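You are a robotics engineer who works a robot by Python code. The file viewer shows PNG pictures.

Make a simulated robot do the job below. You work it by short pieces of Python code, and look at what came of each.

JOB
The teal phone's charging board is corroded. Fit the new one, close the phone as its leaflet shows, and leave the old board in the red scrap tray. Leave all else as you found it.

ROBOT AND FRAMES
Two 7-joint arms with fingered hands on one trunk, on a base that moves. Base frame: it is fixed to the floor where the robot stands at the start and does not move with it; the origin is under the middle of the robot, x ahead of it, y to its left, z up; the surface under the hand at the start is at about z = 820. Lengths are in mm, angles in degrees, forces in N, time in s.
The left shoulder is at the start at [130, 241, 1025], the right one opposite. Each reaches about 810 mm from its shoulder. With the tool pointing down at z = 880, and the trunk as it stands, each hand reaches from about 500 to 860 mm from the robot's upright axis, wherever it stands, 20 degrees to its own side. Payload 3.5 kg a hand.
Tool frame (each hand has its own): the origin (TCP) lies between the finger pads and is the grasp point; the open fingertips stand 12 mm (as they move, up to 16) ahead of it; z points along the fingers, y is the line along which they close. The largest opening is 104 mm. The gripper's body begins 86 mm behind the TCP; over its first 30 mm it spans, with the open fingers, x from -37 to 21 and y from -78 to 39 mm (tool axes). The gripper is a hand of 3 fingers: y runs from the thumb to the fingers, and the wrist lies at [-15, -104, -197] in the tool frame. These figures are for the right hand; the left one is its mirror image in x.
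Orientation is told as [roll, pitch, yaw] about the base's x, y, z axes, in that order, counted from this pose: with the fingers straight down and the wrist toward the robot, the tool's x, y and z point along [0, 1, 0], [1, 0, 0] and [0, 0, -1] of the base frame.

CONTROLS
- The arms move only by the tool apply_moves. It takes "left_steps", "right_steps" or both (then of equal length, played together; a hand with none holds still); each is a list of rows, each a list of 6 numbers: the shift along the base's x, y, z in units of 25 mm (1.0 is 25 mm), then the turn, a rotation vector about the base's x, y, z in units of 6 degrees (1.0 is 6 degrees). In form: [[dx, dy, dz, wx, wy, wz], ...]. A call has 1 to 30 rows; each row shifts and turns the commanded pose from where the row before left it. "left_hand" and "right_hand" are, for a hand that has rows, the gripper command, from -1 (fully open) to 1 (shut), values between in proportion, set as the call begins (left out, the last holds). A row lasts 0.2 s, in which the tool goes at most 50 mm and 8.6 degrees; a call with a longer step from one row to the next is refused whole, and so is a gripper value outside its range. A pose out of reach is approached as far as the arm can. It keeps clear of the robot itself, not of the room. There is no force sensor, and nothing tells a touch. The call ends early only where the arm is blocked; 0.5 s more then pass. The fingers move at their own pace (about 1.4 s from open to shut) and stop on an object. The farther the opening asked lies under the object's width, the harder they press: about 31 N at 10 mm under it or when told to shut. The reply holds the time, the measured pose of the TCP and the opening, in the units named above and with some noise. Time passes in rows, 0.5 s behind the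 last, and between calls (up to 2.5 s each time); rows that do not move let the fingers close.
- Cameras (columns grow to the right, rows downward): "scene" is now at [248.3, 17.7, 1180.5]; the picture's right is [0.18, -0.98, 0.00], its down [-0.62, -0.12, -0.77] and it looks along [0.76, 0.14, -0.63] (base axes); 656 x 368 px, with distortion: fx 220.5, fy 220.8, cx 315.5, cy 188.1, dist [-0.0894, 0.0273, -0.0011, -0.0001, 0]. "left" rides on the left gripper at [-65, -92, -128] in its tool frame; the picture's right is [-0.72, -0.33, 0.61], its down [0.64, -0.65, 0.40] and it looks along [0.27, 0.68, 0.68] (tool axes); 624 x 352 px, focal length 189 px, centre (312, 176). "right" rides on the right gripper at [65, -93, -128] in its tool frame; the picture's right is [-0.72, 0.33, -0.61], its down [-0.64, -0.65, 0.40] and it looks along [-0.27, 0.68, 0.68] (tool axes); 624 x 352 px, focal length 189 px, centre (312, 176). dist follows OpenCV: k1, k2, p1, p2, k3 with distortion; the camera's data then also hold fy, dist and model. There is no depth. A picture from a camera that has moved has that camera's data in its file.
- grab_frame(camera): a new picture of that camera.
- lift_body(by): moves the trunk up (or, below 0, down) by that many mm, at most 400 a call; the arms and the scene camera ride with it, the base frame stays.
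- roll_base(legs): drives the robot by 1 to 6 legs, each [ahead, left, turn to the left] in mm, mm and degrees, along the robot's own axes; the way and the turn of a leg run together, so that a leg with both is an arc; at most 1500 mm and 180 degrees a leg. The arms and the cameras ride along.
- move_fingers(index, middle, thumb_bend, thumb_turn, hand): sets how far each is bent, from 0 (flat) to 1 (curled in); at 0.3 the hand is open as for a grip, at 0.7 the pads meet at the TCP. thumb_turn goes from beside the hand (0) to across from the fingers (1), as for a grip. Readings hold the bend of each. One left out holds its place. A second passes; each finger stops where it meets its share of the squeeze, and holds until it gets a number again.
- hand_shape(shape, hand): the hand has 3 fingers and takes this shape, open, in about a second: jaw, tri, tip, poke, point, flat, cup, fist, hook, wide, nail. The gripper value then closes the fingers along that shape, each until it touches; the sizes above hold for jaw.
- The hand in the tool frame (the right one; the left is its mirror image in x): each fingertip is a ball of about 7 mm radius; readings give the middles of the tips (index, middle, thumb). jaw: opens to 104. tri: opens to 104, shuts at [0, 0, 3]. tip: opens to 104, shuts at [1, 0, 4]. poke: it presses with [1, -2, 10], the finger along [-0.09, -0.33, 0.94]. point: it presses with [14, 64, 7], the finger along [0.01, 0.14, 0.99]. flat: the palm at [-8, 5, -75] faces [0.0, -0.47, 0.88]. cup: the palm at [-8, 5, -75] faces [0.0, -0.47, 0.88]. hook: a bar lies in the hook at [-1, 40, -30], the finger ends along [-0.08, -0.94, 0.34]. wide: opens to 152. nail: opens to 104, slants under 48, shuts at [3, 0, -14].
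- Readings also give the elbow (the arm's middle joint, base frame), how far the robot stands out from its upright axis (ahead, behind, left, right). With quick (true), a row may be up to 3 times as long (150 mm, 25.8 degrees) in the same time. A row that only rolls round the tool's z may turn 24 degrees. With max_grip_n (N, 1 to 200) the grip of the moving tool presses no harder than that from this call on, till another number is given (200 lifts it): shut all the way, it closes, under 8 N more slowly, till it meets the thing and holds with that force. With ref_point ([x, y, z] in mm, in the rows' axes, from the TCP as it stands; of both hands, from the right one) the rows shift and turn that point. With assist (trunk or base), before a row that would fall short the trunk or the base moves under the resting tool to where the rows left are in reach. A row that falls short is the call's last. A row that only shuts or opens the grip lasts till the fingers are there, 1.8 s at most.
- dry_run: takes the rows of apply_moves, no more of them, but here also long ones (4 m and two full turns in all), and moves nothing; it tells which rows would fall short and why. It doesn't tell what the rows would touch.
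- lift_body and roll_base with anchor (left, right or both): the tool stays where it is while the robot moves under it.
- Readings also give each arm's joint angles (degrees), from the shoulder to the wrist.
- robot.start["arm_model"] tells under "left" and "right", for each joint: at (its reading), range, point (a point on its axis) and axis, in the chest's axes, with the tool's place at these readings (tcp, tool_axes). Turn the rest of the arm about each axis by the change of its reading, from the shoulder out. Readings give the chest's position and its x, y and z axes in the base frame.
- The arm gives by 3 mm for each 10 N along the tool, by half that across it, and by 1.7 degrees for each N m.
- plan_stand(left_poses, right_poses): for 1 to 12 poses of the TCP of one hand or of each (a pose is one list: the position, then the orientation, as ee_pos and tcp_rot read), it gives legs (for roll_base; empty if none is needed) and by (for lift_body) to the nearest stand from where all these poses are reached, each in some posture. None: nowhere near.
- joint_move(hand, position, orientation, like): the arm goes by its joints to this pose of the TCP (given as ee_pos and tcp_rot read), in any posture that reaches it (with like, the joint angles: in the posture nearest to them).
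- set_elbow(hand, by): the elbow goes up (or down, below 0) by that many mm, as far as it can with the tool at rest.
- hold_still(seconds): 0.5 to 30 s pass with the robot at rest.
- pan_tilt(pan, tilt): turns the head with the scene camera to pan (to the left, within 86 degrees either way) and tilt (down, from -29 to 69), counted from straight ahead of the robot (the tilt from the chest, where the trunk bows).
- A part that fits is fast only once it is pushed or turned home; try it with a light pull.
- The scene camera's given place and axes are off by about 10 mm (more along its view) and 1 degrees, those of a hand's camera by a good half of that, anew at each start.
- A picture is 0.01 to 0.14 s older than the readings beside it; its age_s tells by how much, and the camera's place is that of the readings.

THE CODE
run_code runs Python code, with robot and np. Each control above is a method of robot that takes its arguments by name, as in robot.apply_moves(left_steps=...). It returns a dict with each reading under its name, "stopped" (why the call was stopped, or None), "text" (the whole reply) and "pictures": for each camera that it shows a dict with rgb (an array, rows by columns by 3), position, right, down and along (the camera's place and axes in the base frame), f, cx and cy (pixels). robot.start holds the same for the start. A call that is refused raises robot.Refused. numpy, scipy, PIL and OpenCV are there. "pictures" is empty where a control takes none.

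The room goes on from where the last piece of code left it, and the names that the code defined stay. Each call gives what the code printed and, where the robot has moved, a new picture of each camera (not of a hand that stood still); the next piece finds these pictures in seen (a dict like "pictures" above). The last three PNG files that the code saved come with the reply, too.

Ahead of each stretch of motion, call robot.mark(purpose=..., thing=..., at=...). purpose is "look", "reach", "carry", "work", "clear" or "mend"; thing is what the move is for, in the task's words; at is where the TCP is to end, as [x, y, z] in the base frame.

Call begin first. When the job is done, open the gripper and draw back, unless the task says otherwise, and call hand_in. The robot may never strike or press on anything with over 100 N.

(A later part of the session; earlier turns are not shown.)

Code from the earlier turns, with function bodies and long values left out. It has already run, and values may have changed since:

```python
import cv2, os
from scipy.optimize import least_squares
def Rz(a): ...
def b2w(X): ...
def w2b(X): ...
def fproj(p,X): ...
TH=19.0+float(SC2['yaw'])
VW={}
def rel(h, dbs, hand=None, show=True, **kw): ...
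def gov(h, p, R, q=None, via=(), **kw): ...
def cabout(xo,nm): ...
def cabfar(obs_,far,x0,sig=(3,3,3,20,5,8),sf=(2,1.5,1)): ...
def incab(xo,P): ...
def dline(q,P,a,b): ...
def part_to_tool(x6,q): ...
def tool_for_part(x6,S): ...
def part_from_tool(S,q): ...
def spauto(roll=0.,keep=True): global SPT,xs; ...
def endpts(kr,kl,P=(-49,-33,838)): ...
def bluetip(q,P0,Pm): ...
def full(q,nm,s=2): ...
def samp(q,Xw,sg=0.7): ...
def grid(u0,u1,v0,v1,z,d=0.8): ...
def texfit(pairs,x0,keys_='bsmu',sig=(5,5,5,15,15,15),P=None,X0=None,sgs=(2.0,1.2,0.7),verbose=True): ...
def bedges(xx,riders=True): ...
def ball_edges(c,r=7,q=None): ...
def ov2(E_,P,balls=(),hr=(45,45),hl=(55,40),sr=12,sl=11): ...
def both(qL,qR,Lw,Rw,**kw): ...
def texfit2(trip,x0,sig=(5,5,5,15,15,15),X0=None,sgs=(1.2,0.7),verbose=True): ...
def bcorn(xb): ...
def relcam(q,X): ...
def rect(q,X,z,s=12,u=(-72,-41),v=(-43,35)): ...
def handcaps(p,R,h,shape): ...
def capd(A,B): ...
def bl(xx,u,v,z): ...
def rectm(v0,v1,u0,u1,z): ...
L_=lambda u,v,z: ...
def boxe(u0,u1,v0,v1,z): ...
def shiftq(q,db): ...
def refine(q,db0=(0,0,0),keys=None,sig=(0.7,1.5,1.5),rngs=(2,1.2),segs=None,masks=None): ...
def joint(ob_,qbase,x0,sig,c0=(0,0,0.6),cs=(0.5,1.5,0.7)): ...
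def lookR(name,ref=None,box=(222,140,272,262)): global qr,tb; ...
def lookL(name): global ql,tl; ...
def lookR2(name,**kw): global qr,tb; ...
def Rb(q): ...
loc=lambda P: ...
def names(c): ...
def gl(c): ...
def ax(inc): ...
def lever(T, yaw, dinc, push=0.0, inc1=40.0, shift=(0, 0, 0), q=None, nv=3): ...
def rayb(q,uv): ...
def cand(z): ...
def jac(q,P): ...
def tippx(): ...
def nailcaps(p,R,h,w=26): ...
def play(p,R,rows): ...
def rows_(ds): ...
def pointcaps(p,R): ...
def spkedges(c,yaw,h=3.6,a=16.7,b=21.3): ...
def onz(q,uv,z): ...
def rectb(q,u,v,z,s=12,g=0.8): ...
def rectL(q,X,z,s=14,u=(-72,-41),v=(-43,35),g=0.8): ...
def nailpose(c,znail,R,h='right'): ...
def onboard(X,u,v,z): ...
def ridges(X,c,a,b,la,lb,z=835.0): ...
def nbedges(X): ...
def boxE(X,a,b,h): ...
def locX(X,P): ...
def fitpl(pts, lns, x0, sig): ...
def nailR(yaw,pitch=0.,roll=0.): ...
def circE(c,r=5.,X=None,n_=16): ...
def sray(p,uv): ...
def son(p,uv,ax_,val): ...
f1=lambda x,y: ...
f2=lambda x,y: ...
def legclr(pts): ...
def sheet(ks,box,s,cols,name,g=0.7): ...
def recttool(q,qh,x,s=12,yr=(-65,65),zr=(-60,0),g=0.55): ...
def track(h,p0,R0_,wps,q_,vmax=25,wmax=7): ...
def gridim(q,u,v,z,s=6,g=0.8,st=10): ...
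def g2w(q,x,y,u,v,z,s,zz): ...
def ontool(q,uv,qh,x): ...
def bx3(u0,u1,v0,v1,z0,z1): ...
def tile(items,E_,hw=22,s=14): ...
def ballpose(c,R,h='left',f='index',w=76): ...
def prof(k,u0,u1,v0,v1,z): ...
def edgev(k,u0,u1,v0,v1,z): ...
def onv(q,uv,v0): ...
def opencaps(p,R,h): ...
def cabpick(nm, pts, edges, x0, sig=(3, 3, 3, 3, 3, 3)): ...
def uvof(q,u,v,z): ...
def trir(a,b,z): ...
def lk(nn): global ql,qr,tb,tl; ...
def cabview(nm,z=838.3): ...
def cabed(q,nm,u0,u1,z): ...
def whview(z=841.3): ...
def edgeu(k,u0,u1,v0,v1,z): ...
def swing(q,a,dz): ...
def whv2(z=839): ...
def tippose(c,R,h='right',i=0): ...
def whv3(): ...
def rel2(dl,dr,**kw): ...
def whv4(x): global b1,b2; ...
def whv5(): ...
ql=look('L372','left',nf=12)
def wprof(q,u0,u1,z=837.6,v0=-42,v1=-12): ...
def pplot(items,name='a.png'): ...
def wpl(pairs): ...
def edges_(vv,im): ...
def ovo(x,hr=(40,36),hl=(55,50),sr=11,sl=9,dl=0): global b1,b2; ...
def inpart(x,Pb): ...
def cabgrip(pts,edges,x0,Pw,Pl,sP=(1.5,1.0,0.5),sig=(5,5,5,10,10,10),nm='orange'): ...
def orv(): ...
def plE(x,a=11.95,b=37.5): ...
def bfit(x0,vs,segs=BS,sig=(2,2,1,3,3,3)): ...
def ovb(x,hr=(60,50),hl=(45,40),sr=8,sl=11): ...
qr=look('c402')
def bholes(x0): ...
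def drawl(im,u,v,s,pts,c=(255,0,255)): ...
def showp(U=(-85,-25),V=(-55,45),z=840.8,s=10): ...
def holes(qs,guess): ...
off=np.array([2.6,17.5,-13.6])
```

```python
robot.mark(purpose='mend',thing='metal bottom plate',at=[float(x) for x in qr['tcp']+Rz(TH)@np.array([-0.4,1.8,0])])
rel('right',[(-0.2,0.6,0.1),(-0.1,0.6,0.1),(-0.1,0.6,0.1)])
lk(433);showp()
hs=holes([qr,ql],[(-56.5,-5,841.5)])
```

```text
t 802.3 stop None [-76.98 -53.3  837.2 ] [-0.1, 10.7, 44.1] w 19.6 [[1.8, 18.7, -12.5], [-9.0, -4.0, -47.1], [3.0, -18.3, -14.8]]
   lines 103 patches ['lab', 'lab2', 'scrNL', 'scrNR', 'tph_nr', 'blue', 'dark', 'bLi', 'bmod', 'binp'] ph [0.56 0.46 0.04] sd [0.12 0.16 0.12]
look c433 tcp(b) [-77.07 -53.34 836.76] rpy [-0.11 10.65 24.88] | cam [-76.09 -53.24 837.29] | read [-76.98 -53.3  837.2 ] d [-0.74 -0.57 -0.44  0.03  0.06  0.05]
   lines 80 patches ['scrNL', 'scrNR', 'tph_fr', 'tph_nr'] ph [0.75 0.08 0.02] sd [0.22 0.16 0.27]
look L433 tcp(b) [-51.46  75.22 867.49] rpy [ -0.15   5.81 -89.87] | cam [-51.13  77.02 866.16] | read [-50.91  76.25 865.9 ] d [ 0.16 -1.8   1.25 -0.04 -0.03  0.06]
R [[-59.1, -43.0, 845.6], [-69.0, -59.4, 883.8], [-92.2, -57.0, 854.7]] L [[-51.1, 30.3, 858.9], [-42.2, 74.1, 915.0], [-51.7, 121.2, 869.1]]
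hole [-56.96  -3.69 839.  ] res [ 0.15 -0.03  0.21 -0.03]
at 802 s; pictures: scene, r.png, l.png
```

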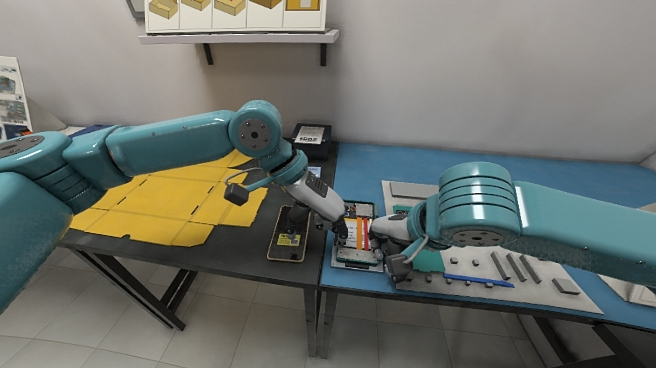

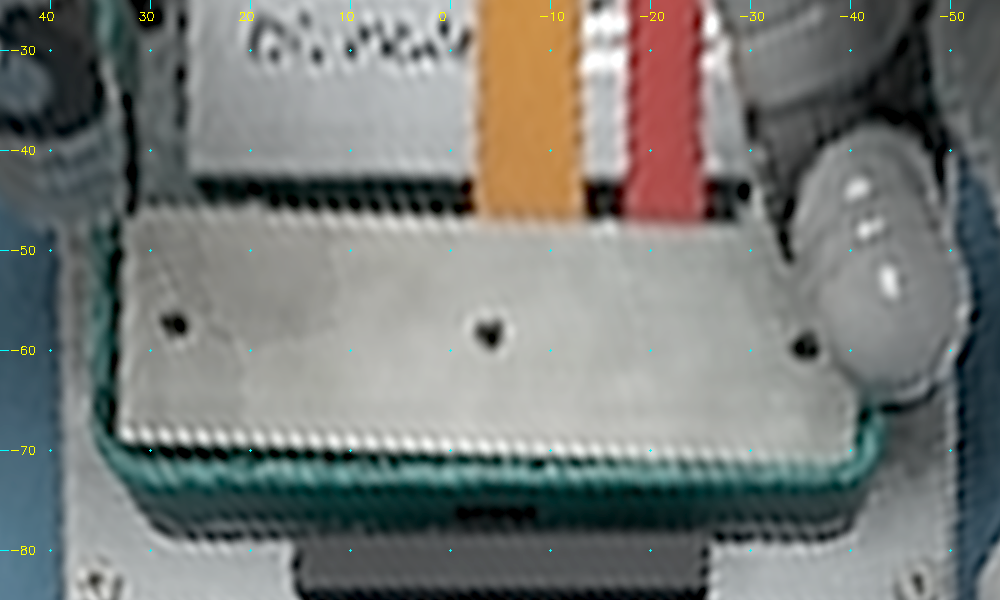

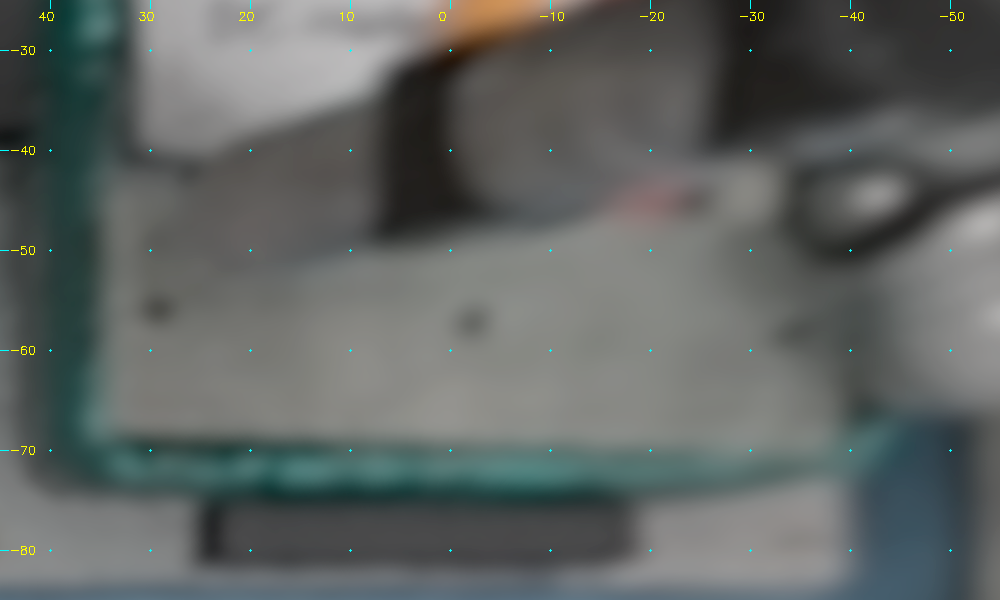

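```python
RR=nailR(25,12.3,0)
pR=b2w(np.array([-58.5,-30,848.5]))-RR@off
print(capd(nailcaps(pR,RR,'right',20),opencaps(ql['tcp'],ql['Rt'],'left')))
gov('right',pR+[0,0,1.5-5.6],RR,qr,via=[(qr['tcp']+[0,0,5.5],qr['Rt']),(pR+[0,0,2.5],RR)],vmax=4,wmax=2,mark=('work','metal bottom plate'))
lk(434);showp()
hs=holes([qr,ql],[(-55.9,28,839),(-57,-3.7,839)])
```

```text
(np.float64(6.1), 2, 1)
t 804.2 [-73.32 -41.02 834.4 ] [0.3, 12.3, 44.5] w 20.7 [[1.1, 16.6, -14.0], [-9.0, -4.0, -47.1], [3.0, -18.3, -14.8]] [0.72, 0.93, 0.5, 1.0]
   lines 93 patches ['lab', 'lab2', 'scrNL', 'tph_nr', 'blue', 'dark', 'bLi', 'bmod', 'binp'] ph [0.52 0.44 0.02] sd [0.13 0.16 0.13]
look c434 tcp(b) [-74.15 -40.55 835.42] rpy [ 0.31 12.36 25.33] | cam [-74.7  -40.1  836.02] | read [-73.32 -41.02 834.4 ] d [ 0.61 -0.16 -0.64 -0.03 -0.02 -0.01]
   lines 85 patches ['scrNL', 'scrNR', 'tph_fr', 'tph_nr'] ph [0.75 0.08 0.02] sd [0.22 0.17 0.28]
look L434 tcp(b) [-51.36  75.03 867.44] rpy [ -0.16   5.81 -89.87] | cam [-51.11  76.78 866.26] | read [-50.85  76.12 865.9 ] d [ 0.22 -1.74  1.11 -0.04 -0.03  0.07]
R [[-57.2, -31.4, 845.5], [-64.6, -46.3, 882.2], [-88.7, -44.2, 853.8]] L [[-51.0, 30.1, 858.8], [-42.1, 73.9, 914.9], [-51.6, 121.0, 869.0]]
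hole [-53.42  30.14 832.64] res [-1.44  0.34 -1.83  0.38]
hole [-57.22  -3.62 839.1 ] res [ 0.15 -0.04  0.22 -0.04]
at 804 s; pictures: scene, right, r.png, l.png
```

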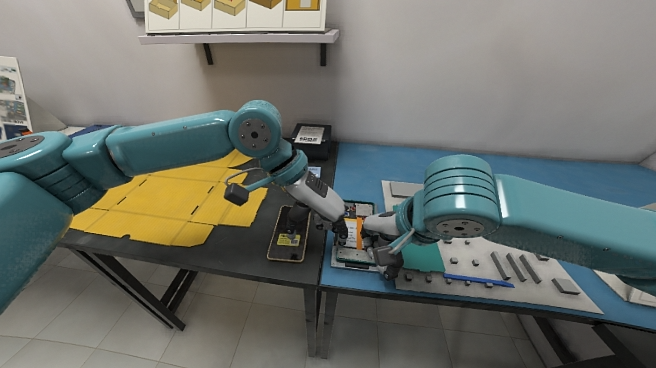

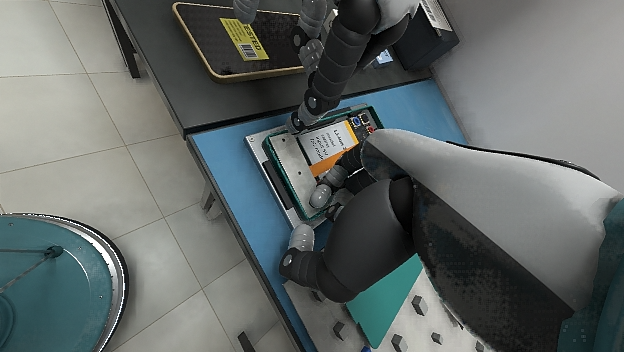

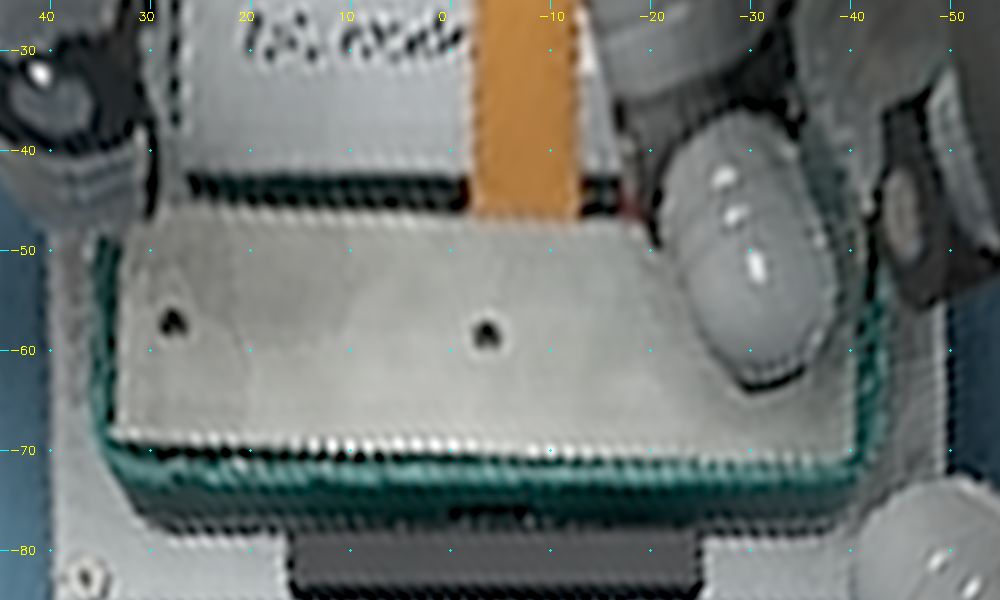

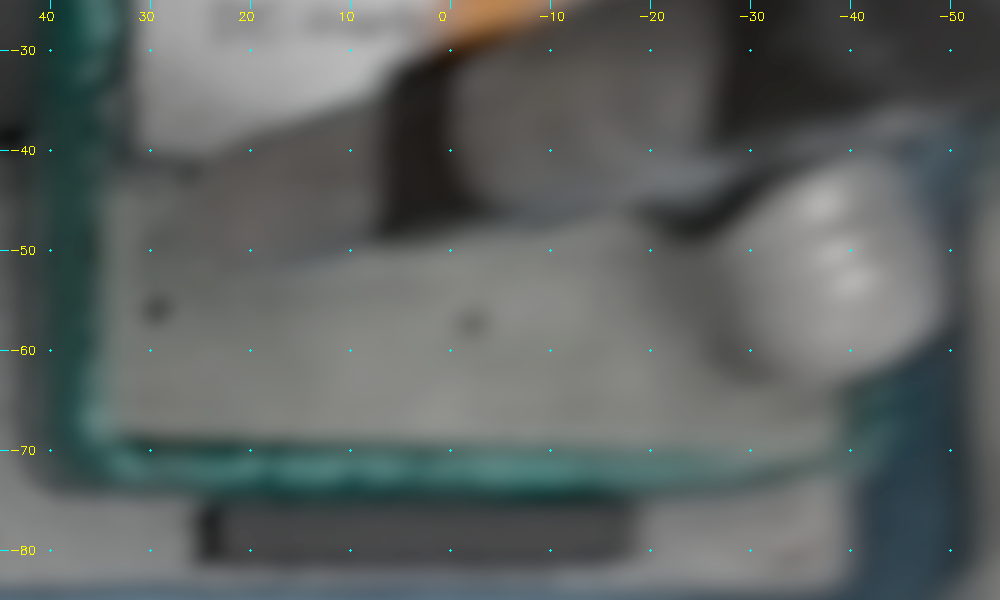

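```python
robot.mark(purpose='work',thing='metal bottom plate',at=[float(x) for x in qr['tcp']+Rz(TH)@np.array([2.8,0,-1.0])])
rel('right',[(0,0,-1.0),(0.7,0,0),(0.7,0,0),(0.7,0,0),(0.7,0,0)])
lk(435);showp()
hs=holes([qr,ql],[(-56.5,-3.7,839)])
def holeflat(q,g,z=838.9):
    p=fproj(q,b2w(np.array([g[0],g[1],z],float))[None])[0];im=np.asarray(q['rgb'],np.float32).mean(2)
    x0,y0=int(round(p[0])),int(round(p[1]));w=im[y0-3:y0+4,x0-3:x0+4];j,i=np.unravel_index(cv2.GaussianBlur(w,(3,3),0.7)[1:-1,1:-1].argmin(),(5,5));x0+=i-2;y0+=j-2
    w=im[y0-2:y0+3,x0-2:x0+3];bg=np.median(im[y0-3:y0+4,x0-3:x0+4]);d=np.clip(bg-w-0.12*(bg-w.min()),0,None);yy,xx=np.mgrid[-2:3,-2:3]
    u=np.array([x0+(d*xx).sum()/d.sum(),y0+(d*yy).sum()/d.sum()])
    s=least_squares(lambda P:fproj(q,b2w(np.array([P[0],P[1],z]))[None])[0]-u,np.array(g[:2],float));return s.x.round(2)
for q in (VW['c434'],qr): print(holeflat(q,(-56,28)),holeflat(q,(-56.8,-3.7)))
```

```text
t 805.5 stop None [-71.8  -40.28 834.1 ] [0.4, 12.2, 44.5] w 19.2 [[3.4, 15.7, -13.7], [-9.0, -4.0, -47.1], [3.0, -18.3, -14.8]]
   lines 93 patches ['lab', 'lab2', 'scrNL', 'tph_nr', 'blue', 'dark', 'bLi', 'bmod', 'binp'] ph [ 0.41  0.51 -0.01] sd [0.13 0.17 0.11]
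look c435 tcp(b) [-71.8  -40.11 834.82] rpy [ 0.33 12.25 25.25] | cam [-70.74 -39.55 835.72] | read [-71.8  -40.28 834.1 ] d [-0.87 -0.85 -0.94 -0.01 -0.03  0.01]
   lines 81 patches ['scrNL', 'scrNR', 'tph_fr', 'tph_nr'] ph [0.75 0.08 0.02] sd [0.22 0.16 0.28]
look L435 tcp(b) [-51.51  75.01 867.38] rpy [ -0.15   5.81 -89.86] | cam [-51.2   76.82 866.25] | read [-51.07  76.09 865.9 ] d [ 0.18 -1.82  1.05 -0.04 -0.03  0.07]
R [[-56.7, -29.3, 844.9], [-62.3, -45.9, 881.6], [-86.4, -43.8, 853.2]] L [[-51.1, 30.0, 858.8], [-42.3, 73.9, 914.9], [-51.7, 121.0, 868.9]]
hole [-56.29  -3.48 839.29] res [ 0.03 -0.01  0.05 -0.01]
[-56.    28.26] [-57.24  -3.58]
[-54.95  28.45] [-56.07  -3.46]
at 805 s; pictures: scene, r.png, l.png
```

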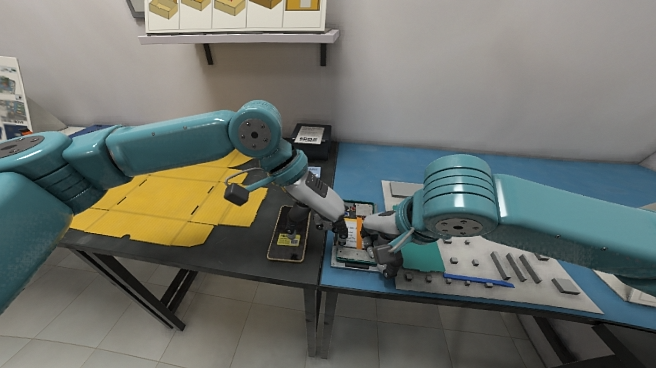

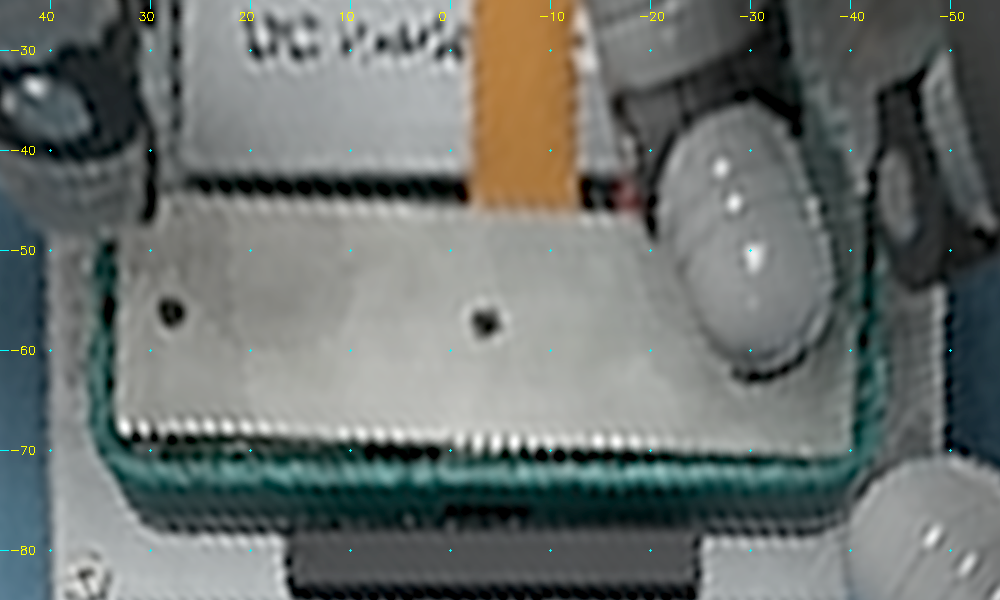

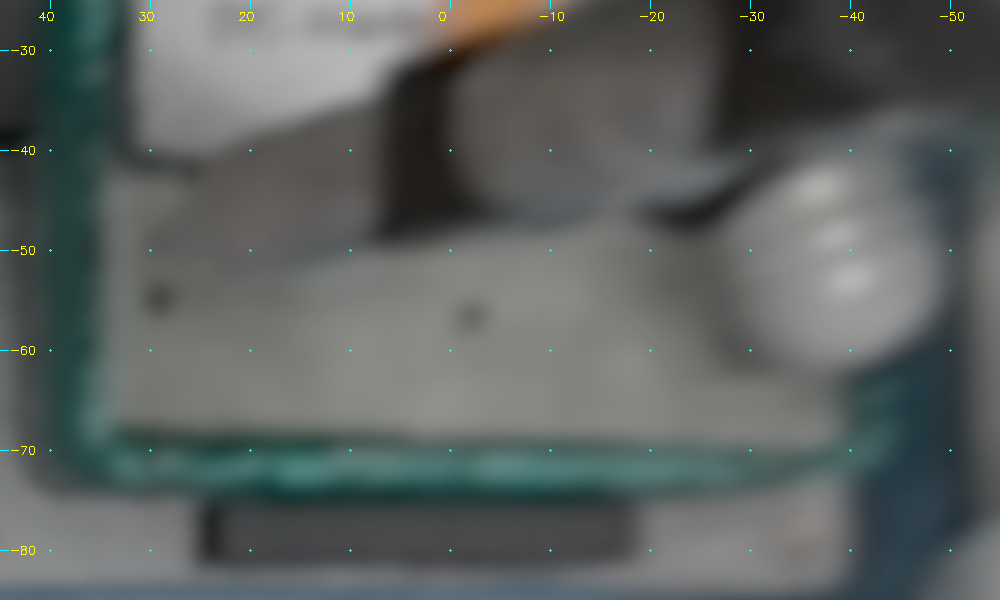

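```python
robot.mark(purpose='work',thing='metal bottom plate',at=[float(x) for x in qr['tcp']+Rz(TH)@np.array([1.4,-1,0])])
rel('right',[(0.5,-0.35,0,0,0,1.2),(0.5,-0.35,0,0,0,1.2),(0.4,-0.3,0,0,0,1.2)])
lk(436);showp()
print(holeflat(qr,(-55.5,28.3)),holeflat(qr,(-56.1,-3.6)))
```

```text
t 806.5 stop None [-70.8  -41.37 835.3 ] [0.3, 12.6, 48.4] w 18.8 [[1.9, 17.3, -14.1], [-9.0, -4.0, -47.1], [3.0, -18.3, -14.8]]
   lines 88 patches ['lab', 'lab2', 'scrNL', 'tph_nr', 'blue', 'dark'] ph [ 0.4   0.38 -0.01] sd [0.13 0.18 0.13]
look c436 tcp(b) [-71.48 -41.64 835.59] rpy [ 0.2  12.62 29.13] | cam [-72.37 -41.07 835.92] | read [-70.8  -41.37 835.3 ] d [ 1.06 -0.34 -0.31  0.05  0.01 -0.01]
   lines 89 patches ['scrNL', 'scrNR', 'tph_fr', 'tph_nr'] ph [0.75 0.08 0.02] sd [0.22 0.17 0.28]
look L436 tcp(b) [-51.64  75.2  867.54] rpy [ -0.11   5.77 -89.9 ] | cam [-51.98  77.95 865.69] | read [-51.36  75.56 864.3 ] d [ 1.08 -2.57  1.79 -0.02 -0.03  0.09]
R [[-54.9, -30.3, 845.6], [-61.4, -46.5, 882.4], [-85.7, -46.2, 854.0]] L [[-51.3, 30.2, 859.0], [-42.5, 74.1, 915.1], [-51.8, 121.2, 869.1]]
[-54.98  28.09] [-56.15  -3.82]
at 806 s; pictures: scene, right, r.png, l.png
```

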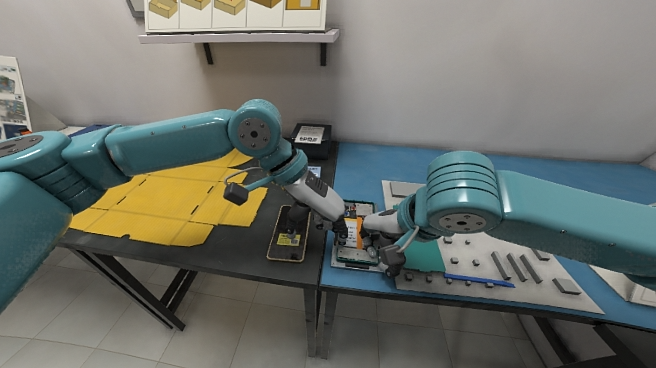

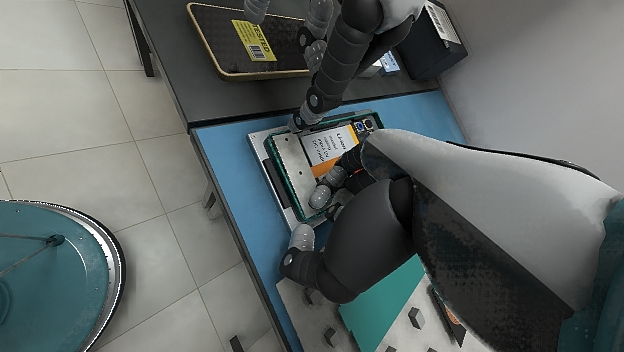

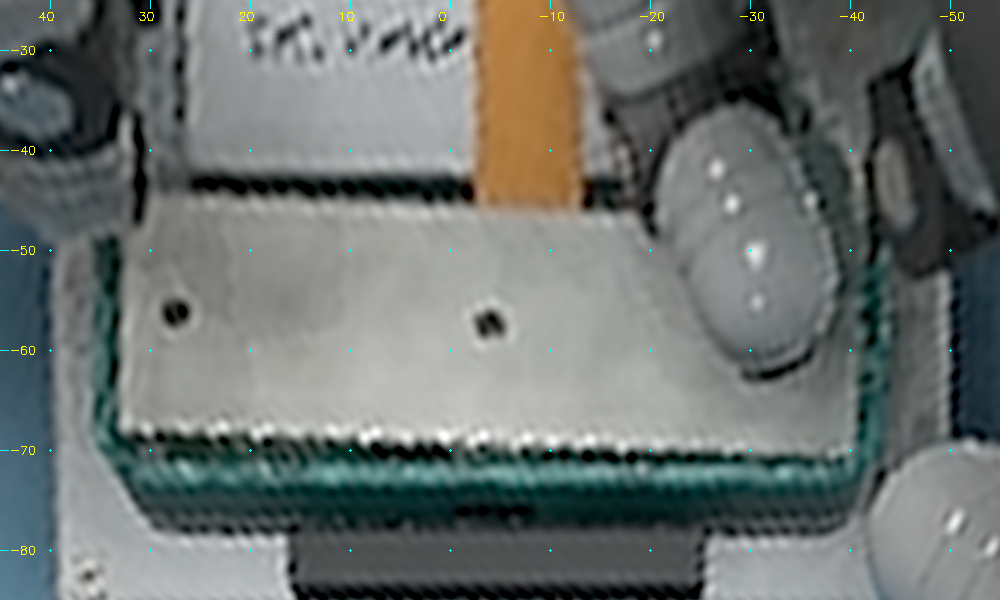

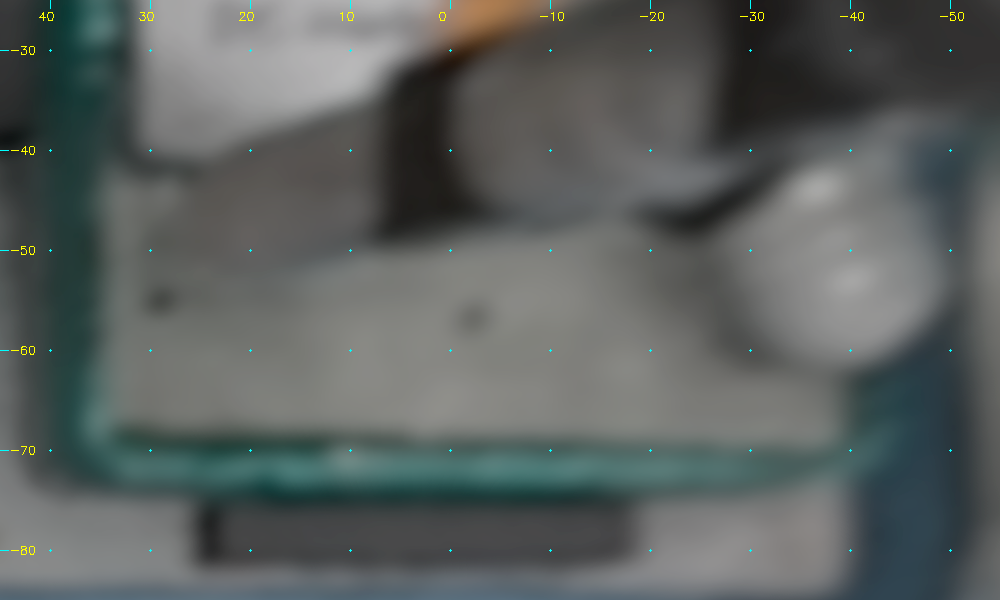

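```python
RR=nailR(27,7.5,0)
c=w2b(qr['tcp']+qr['Rt']@off)
pR=b2w(c+[-0.3,0,-4.5])-RR@off
print(c,capd(nailcaps(pR,RR,'right',20),opencaps(ql['tcp'],ql['Rt'],'left')))
gov('right',pR,RR,qr,via=[(b2w(c)-RR@off,RR)],vmax=1.8,wmax=2.5,mark=('work','metal bottom plate'))
lk(437);showp()
print(holeflat(qr,(-55.5,28.3)),holeflat(qr,(-56.1,-3.6)))
```

```text
[-55.21 -29.65 845.05] (np.float64(4.5), 2, 1)
t 808.0 [-69.8  -40.34 832.3 ] [0.2, 6.8, 45.9] w 19.4 [[3.6, 15.9, -14.7], [-9.0, -4.0, -47.1], [3.0, -18.3, -14.8]] [0.73, 0.93, 0.5, 1.0]
   lines 90 patches ['lab', 'lab2', 'scrNL', 'tph_nr', 'blue', 'dark', 'bmod', 'binp'] ph [0.61 0.47 0.03] sd [0.12 0.17 0.14]
look c437 tcp(b) [-70.11 -40.33 832.31] rpy [ 0.24  6.91 26.76] | cam [-70.51 -40.88 832.65] | read [-69.8  -40.34 832.3 ] d [ 0.24  0.51 -0.33  0.01  0.01  0.07]
   lines 89 patches ['scrNL', 'scrNR', 'tph_fr', 'tph_nr'] ph [0.75 0.08 0.02] sd [0.22 0.16 0.28]
look L437 tcp(b) [-51.8   74.94 867.57] rpy [ -0.12   5.79 -89.88] | cam [-52.11  77.65 865.55] | read [-51.49  75.18 864.2 ] d [ 1.04 -2.54  1.97 -0.02 -0.02  0.1 ]
R [[-56.0, -29.3, 845.0], [-64.5, -47.8, 879.5], [-86.1, -45.1, 849.2]] L [[-51.4, 30.0, 859.0], [-42.6, 73.9, 915.1], [-52.0, 120.9, 869.1]]
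[-54.78  28.27] [-56.06  -3.59]
at 808 s; pictures: scene, right, r.png, l.png
```

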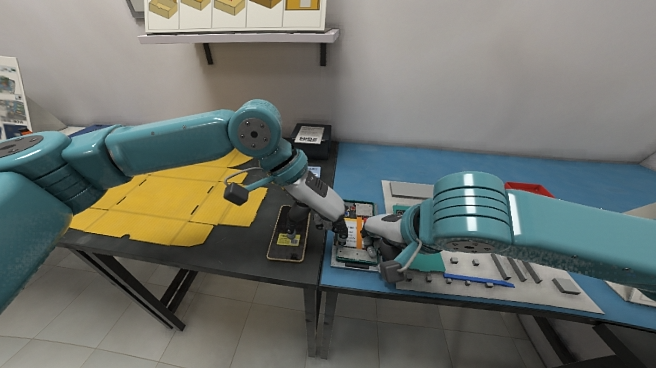

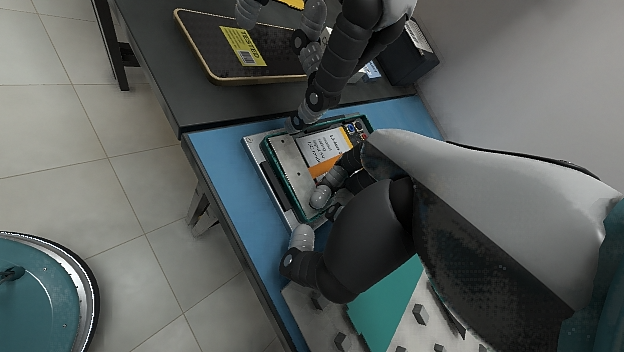

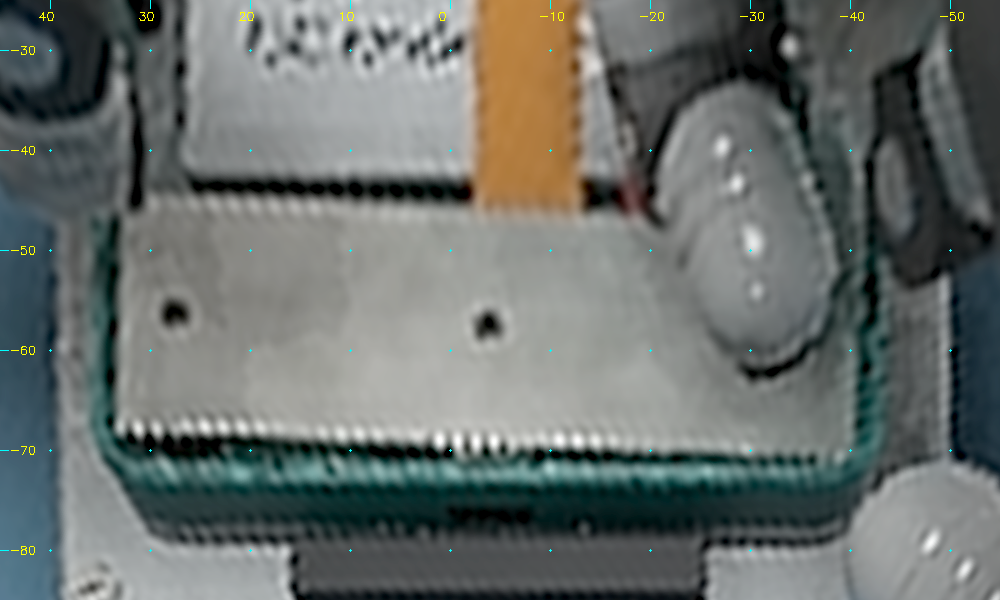

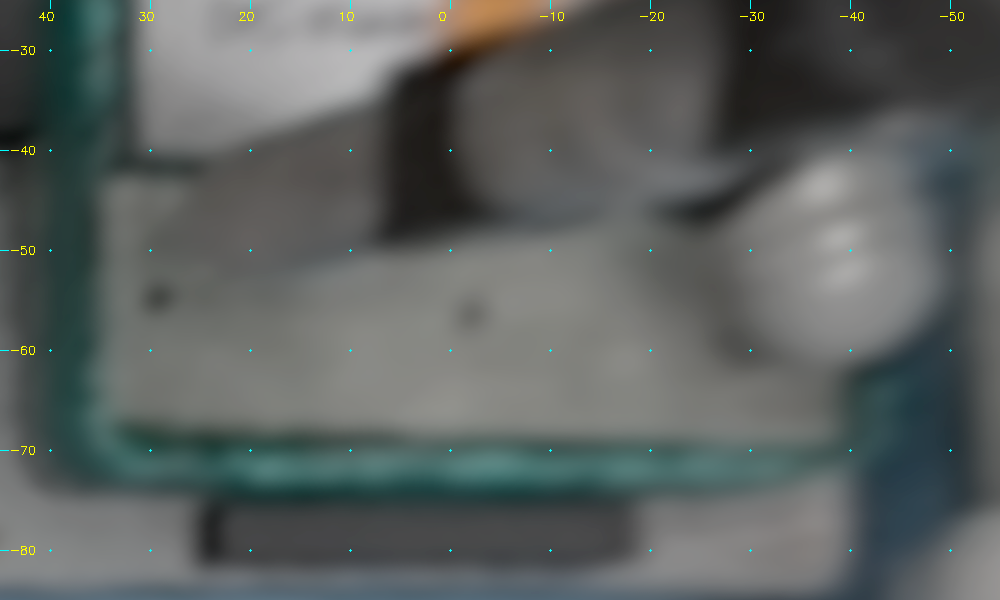

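```python
RL_=nailR(-90,2.5)
for yw in (27,18,10):
    RR=nailR(yw,7.5,0);pR=b2w(np.array([-55.5,-29.5,845.2]))-RR@off
    print(yw,[capd(nailcaps(pR,RR,'right',20),opencaps(ballpose(c,RL_),RL_,'left')) for c in [(-53,26,852),(-53,25,846),(-56,24,846),(-56,20,846)]])
res=[]
for k,q in VW.items():
    if not k.startswith('c') : continue
    try: i=int(''.join(ch for ch in k if ch.isdigit()))
    except: continue
    if i>110: continue
    try:
        P=fproj(q,b2w(np.array([[-56.65,27.75,838.9],[-56.65,-4.25,838.9],[-56.65,-36.25,838.9]])))
        if (P[:,0]<8).any() or (P[:,0]>610).any() or (P[:,1]<8).any() or (P[:,1]>340).any(): continue
        im=np.asarray(q['rgb'],np.float32).mean(2);c=[]
        for p in P:
            x0,y0=int(round(p[0])),int(round(p[1]));w=im[y0-3:y0+4,x0-3:x0+4];c.append((np.median(w)-w.min())/max(np.median(w),1) if np.median(w)>90 else 0)
        if min(c[:2])>0.4: res.append(k);print(k,[holeflat(q,(-56.65,-4.25+d)).tolist() for d in (32,0,-32)],np.round(c,2),q.get('ph'))
    except Exception as e: pass
```

```text
27 [(np.float64(6.2), 2, 1), (np.float64(8.0), 2, 2), (np.float64(10.2), 2, 2), (np.float64(8.5), 2, 2)]
18 [(np.float64(9.5), 2, 2), (np.float64(11.3), 2, 1), (np.float64(13.3), 2, 2), (np.float64(11.4), 2, 2)]
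10 [(np.float64(12.1), 2, 1), (np.float64(14.1), 2, 2), (np.float64(15.7), 2, 1), (np.float64(13.9), 2, 2)]
c28 [[-54.31, 28.07], [-54.28, -4.03], [-54.48, -36.42]] [0.87 0.86 0.82] None
c29 [[-56.1, 28.1], [-55.98, -3.78], [-56.02, -36.07]] [0.88 0.86 0.87] None
c30 [[-55.23, 28.0], [-55.57, -4.09], [-55.75, -36.31]] [0.85 0.85 0.88] None
c31 [[-56.42, 28.69], [-56.92, -3.76], [-57.14, -36.28]] [0.9  0.93 0.  ] None
c32 [[-55.74, 27.58], [-55.91, -4.44], [-56.4, -36.56]] [0.88 0.86 0.88] None
c33 [[-55.96, 27.78], [-56.4, -4.45], [-56.64, -36.48]] [0.87 0.88 0.  ] None
c34 [[-56.04, 28.08], [-56.57, -4.2], [-56.8, -36.34]] [0.86 0.88 0.  ] None
c35 [[-56.81, 28.17], [-56.49, -3.6], [-57.18, -36.61]] [0.92 0.87 0.  ] None
c36 [[-57.67, 28.3], [-58.07, -3.95], [-57.51, -35.37]] [0.9  0.88 0.85] None
c37 [[-56.1, 28.06], [-56.05, -3.84], [-56.63, -36.31]] [0.87 0.9  0.89] None
c40 [[-56.22, 28.08], [-56.28, -4.03], [-56.67, -36.32]] [0.88 0.89 0.9 ] None
c41 [[-56.1, 28.01], [-56.28, -4.0], [-56.69, -36.3]] [0.88 0.89 0.87] None
c42 [[-56.22, 27.64], [-56.49, -4.37], [-56.75, -36.34]] [0.89 0.89 0.85] None
c43 [[-56.05, 28.07], [-56.22, -3.77], [-56.55, -35.68]] [0.88 0.89 0.88] None
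c44 [[-55.5, 38.7], [-56.36, -3.58], [-55.74, -44.72]] [0.9  0.87 0.87] None
c45 [[-57.7, 38.61], [-55.96, -3.5], [-56.97, -42.44]] [0.93 0.88 0.89] None
c46 [[-56.26, 28.3], [-56.41, -3.69], [-56.61, -35.72]] [0.92 0.87 0.82] [ 0.08  0.07 -0.  ]
c47 [[-56.19, 28.41], [-56.45, -3.46], [-56.3, -36.1]] [0.85 0.89 0.9 ] [ 0.19  0.08 -0.01]
c48 [[-56.69, 28.34], [-56.76, -3.73], [-54.28, -37.59]] [0.89 0.89 0.  ] [-0.05 -0.01  0.1 ]
c54 [[-56.5, 28.03], [-56.3, -3.95], [-56.1, -35.87]] [0.87 0.85 0.84] [-0.04  0.14  0.11]
c58 [[-55.77, 27.81], [-55.88, -3.96], [-55.98, -35.79]] [0.78 0.8  0.86] [ 0.48 -0.08  0.01]
c59 [[-56.25, 28.1], [-55.95, -3.93], [-56.0, -35.85]] [0.78 0.83 0.85] [ 0.5  -0.18 -0.04]
c60 [[-56.12, 28.3], [-55.97, -3.98], [-56.02, -35.82]] [0.82 0.82 0.87] [ 0.52 -0.25 -0.04]
c61 [[-55.82, 27.71], [-55.87, -4.05], [-56.11, -35.97]] [0.85 0.84 0.84] [ 0.5  -0.23 -0.02]
c101 [[-56.75, 27.65], [-56.78, -4.32], [-60.36, -33.63]] [0.88 0.94 0.  ] [-0.01  0.04 -0.08]
c108 [[-56.01, 28.19], [-55.99, -3.68], [-59.46, -35.23]] [0.88 0.89 0.  ] [ 0.6   0.42 -0.03]
c109 [[-55.89, 28.12], [-55.99, -3.59], [-61.39, -34.41]] [0.91 0.89 0.  ] [0.84 0.26 0.03]
at 808 s; pictures: none, as the robot has not moved
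```

```python
RL_=nailR(-90,2.5)
both(ql,qr,[(ballpose((-53,24.5,852),RL_),RL_),(ballpose((-53,24,848),RL_),RL_),(ballpose((-53,24,843.8),RL_),RL_)],[(qr['tcp']+[0,0,3.5],qr['Rt'])],vL=4,wL=1.5,vR=1.5,mark=('work','metal bottom plate','left'))
lk(438);showp()
print(holeflat(qr,(-56.1,-3.6)))
```

```text
t 809.7 stopped None
  left [577.4, 217.8, 850.7] [0.2, 1.9, -70.9] w 77.8 nail q [106.1, 37.2, -83.1, 108.6, 101.0, -62.3, -18.6]
  right [596.7, 107.9, 833.5] [0.2, 7.0, 45.9] w 19.0 nail q [100.5, 35.0, -78.7, 126.4, 63.1, -84.4, 60.9]
   lines 93 patches ['lab', 'scrNL', 'tph_nr', 'blue', 'dark', 'bmod', 'binp'] ph [0.61 0.51 0.03] sd [0.13 0.19 0.13]
look c438 tcp(b) [-71.38 -40.56 833.77] rpy [ 0.16  7.   26.78] | cam [-70.97 -40.18 833.7 ] | read [-70.79 -41.05 833.5 ] d [-0.26 -0.5   0.06 -0.01 -0.    0.01]
   lines 76 patches ['scrNL', 'tph_fr', 'tph_nr'] ph [0.75 0.08 0.02] sd [0.21 0.18 0.28]
look L438 tcp(b) [-53.7   67.8  852.45] rpy [  0.22   1.8  -90.16] | cam [-53.39  69.95 850.5 ] | read [-52.78  69.06 850.7 ] d [ 0.29 -2.29  1.93  0.01 -0.02  0.09]
R [[-55.2, -30.1, 844.0], [-65.7, -47.9, 881.0], [-87.3, -45.3, 850.7]] L [[-53.8, 23.8, 847.2], [-44.8, 70.0, 900.0], [-53.7, 113.8, 850.8]]
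[-55.97  -3.61]
at 810 s; pictures: scene, left, r.png, l.png
```

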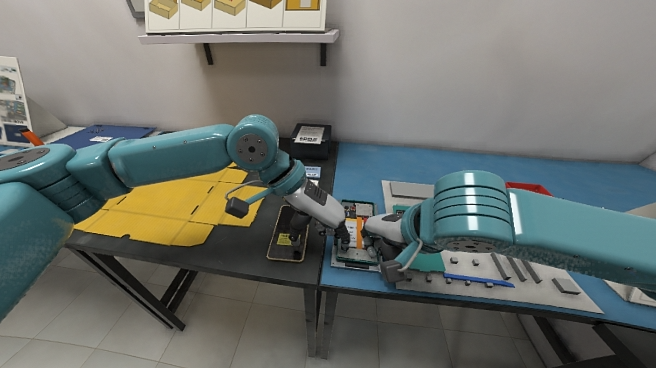

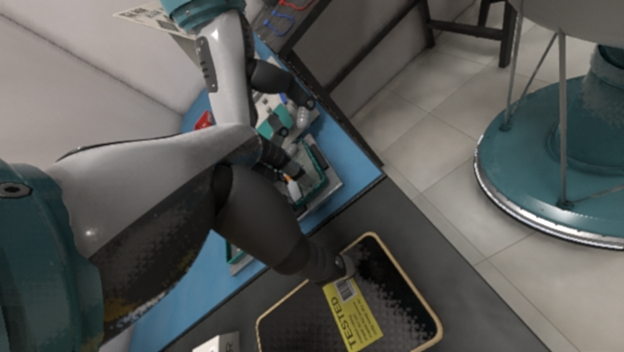

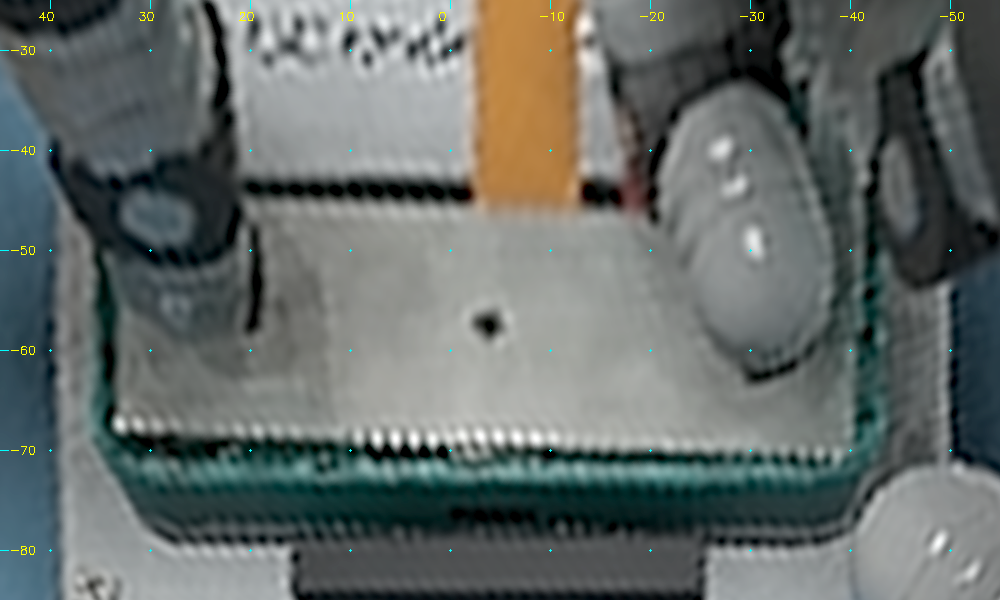

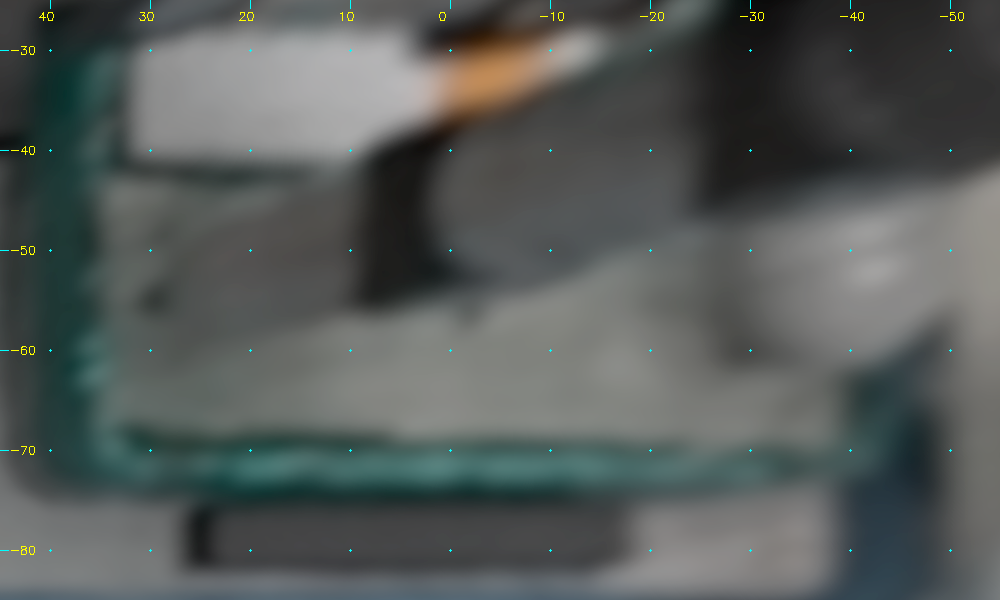

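```python
robot.mark(purpose='work',thing='metal bottom plate',at=[float(x) for x in ql['tcp']+Rz(TH)@np.array([-2.8,0,0])])
rel2([(-0.7,0,0)]*4,[(0.4,0,0)]*4)
lk(439);showp()
print(holeflat(qr,(-56.1,-3.6)))
BS3=[((-11.95,36,0),(-11.95,-33,0)),((11.95,22,0),(11.95,-12,0))]
for q in (VW['c438'],qr): bfit([-56.1,-3.7,838.9,0,0,-1.5],[q],segs=BS3,sig=(2,0.01,0.01,0.01,0.01,3))
```

```text
stop None
t 810.7 [-55.3   69.73 849.7 ] [0.4, 1.7, -70.7] w 74.9 [[0.8, 45.3, 3.6], [9.1, -3.7, -47.4], [-0.1, -45.9, 3.1]] [0.41, 0.93, 0.4, 0.99]
t 810.7 [-69.75 -41.1  832.1 ] [0.2, 6.9, 46.1] w 18.6 [[1.8, 17.2, -14.5], [-9.0, -4.0, -47.1], [3.0, -18.3, -14.8]] [0.72, 0.93, 0.5, 1.0]
   lines 89 patches ['lab', 'scrNL', 'tph_nr', 'blue', 'dark', 'bmod', 'binp'] ph [0.64 0.5  0.04] sd [0.13 0.2  0.16]
look c439 tcp(b) [-70.56 -40.44 833.46] rpy [ 0.23  6.95 26.86] | cam [-71.16 -40.16 833.57] | read [-69.75 -41.1  832.1 ] d [ 0.6  -0.05 -0.14 -0.04 -0.02  0.06]
   lines 78 patches ['scrNL', 'scrNR', 'tph_fr', 'tph_nr'] ph [0.75 0.08 0.02] sd [0.21 0.18 0.27]
look L439 tcp(b) [-55.3   68.28 851.72] rpy [  0.48   1.72 -89.95] | cam [-56.34  70.66 850.63] | read [-55.3   69.73 849.7 ] d [ 1.69 -2.    1.08  0.01 -0.01  0.05]
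R [[-54.6, -30.4, 845.8], [-64.9, -47.9, 880.7], [-86.5, -45.2, 850.4]] L [[-54.4, 23.1, 846.8], [-46.6, 70.6, 899.3], [-55.4, 114.2, 850.0]]
[-55.93  -3.72]
plate [-56.02  -3.7  838.9    0.    -0.    -2.15]
plate [-56.    -3.7  838.9    0.    -0.    -2.22]
at 811 s; pictures: scene, r.png, l.png
```

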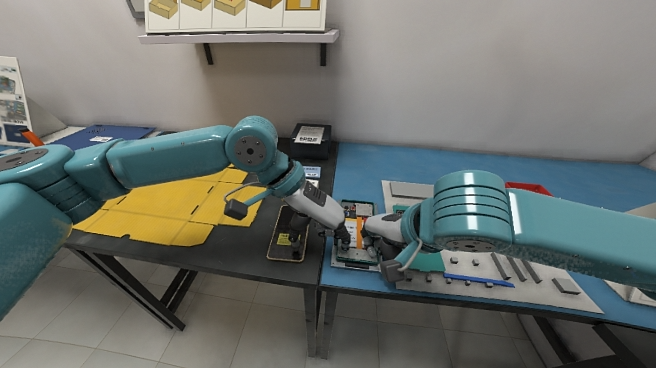

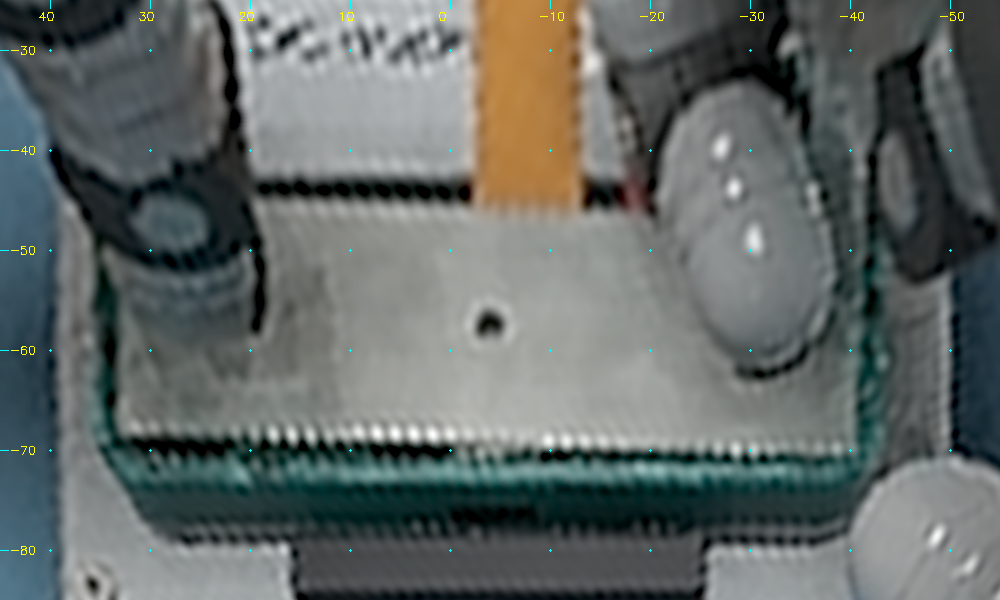

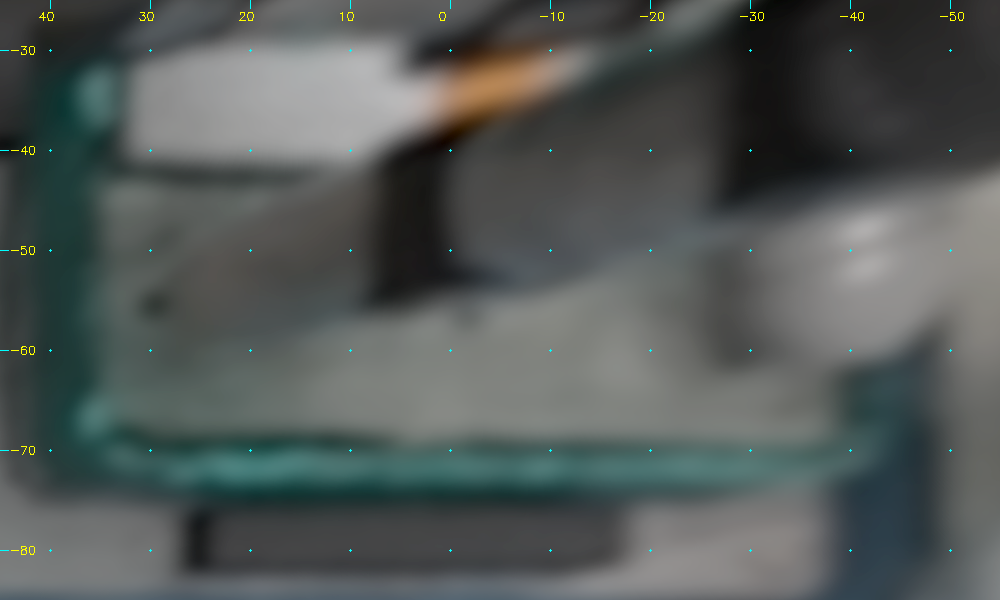

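```python
robot.mark(purpose='work',thing='metal bottom plate',at=[float(x) for x in ql['tcp']+Rz(TH)@np.array([-3,0,0])])
rel2([(-0.8,0,0)]*4,[(0.3,0,0)]*4)
lk(440);showp()
print(holeflat(qr,(-56.1,-3.6)))
bfit([-56.1,-3.7,838.9,0,0,-1.5],[qr],segs=BS3,sig=(2,0.01,0.01,0.01,0.01,3))
```

```text
stop None
t 812.0 [-58.79  68.83 849.3 ] [0.3, 1.7, -70.6] w 78.2 [[0.3, 46.6, 3.7], [9.1, -3.7, -47.4], [-0.1, -45.9, 3.1]] [0.39, 0.93, 0.4, 0.99]
t 812.0 [-70.45 -39.16 833.7 ] [0.2, 7.0, 46.3] w 19.9 [[1.6, 18.5, -14.3], [-9.0, -4.0, -47.1], [3.0, -18.3, -14.8]] [0.72, 0.93, 0.5, 1.0]
   lines 87 patches ['lab', 'scrNL', 'tph_nr', 'blue', 'dark', 'bmod', 'binp'] ph [0.58 0.51 0.02] sd [0.13 0.18 0.16]
look c440 tcp(b) [-69.72 -39.96 833.59] rpy [ 0.25  7.08 26.95] | cam [-69.65 -38.64 833.07] | read [-70.45 -39.16 833.7 ] d [ 0.32 -1.27  0.5  -0.03 -0.02  0.05]
   lines 79 patches ['scrNL', 'scrNR', 'tph_fr', 'tph_nr'] ph [0.75 0.08 0.02] sd [0.21 0.18 0.27]
look L440 tcp(b) [-58.57  67.5  852.06] rpy [  0.38   1.73 -89.79] | cam [-57.24  69.12 851.29] | read [-58.79  68.83 849.3 ] d [-0.79 -2.02  0.75  0.   -0.01  0.04]
R [[-52.5, -29.5, 845.5], [-63.9, -47.3, 880.8], [-85.6, -44.7, 850.5]] L [[-58.1, 21.0, 847.0], [-49.8, 69.8, 899.6], [-58.8, 113.5, 850.3]]
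[-55.86  -3.91]
plate [-55.89  -3.7  838.9    0.    -0.    -2.03]
at 812 s; pictures: scene, left, r.png, l.png
```

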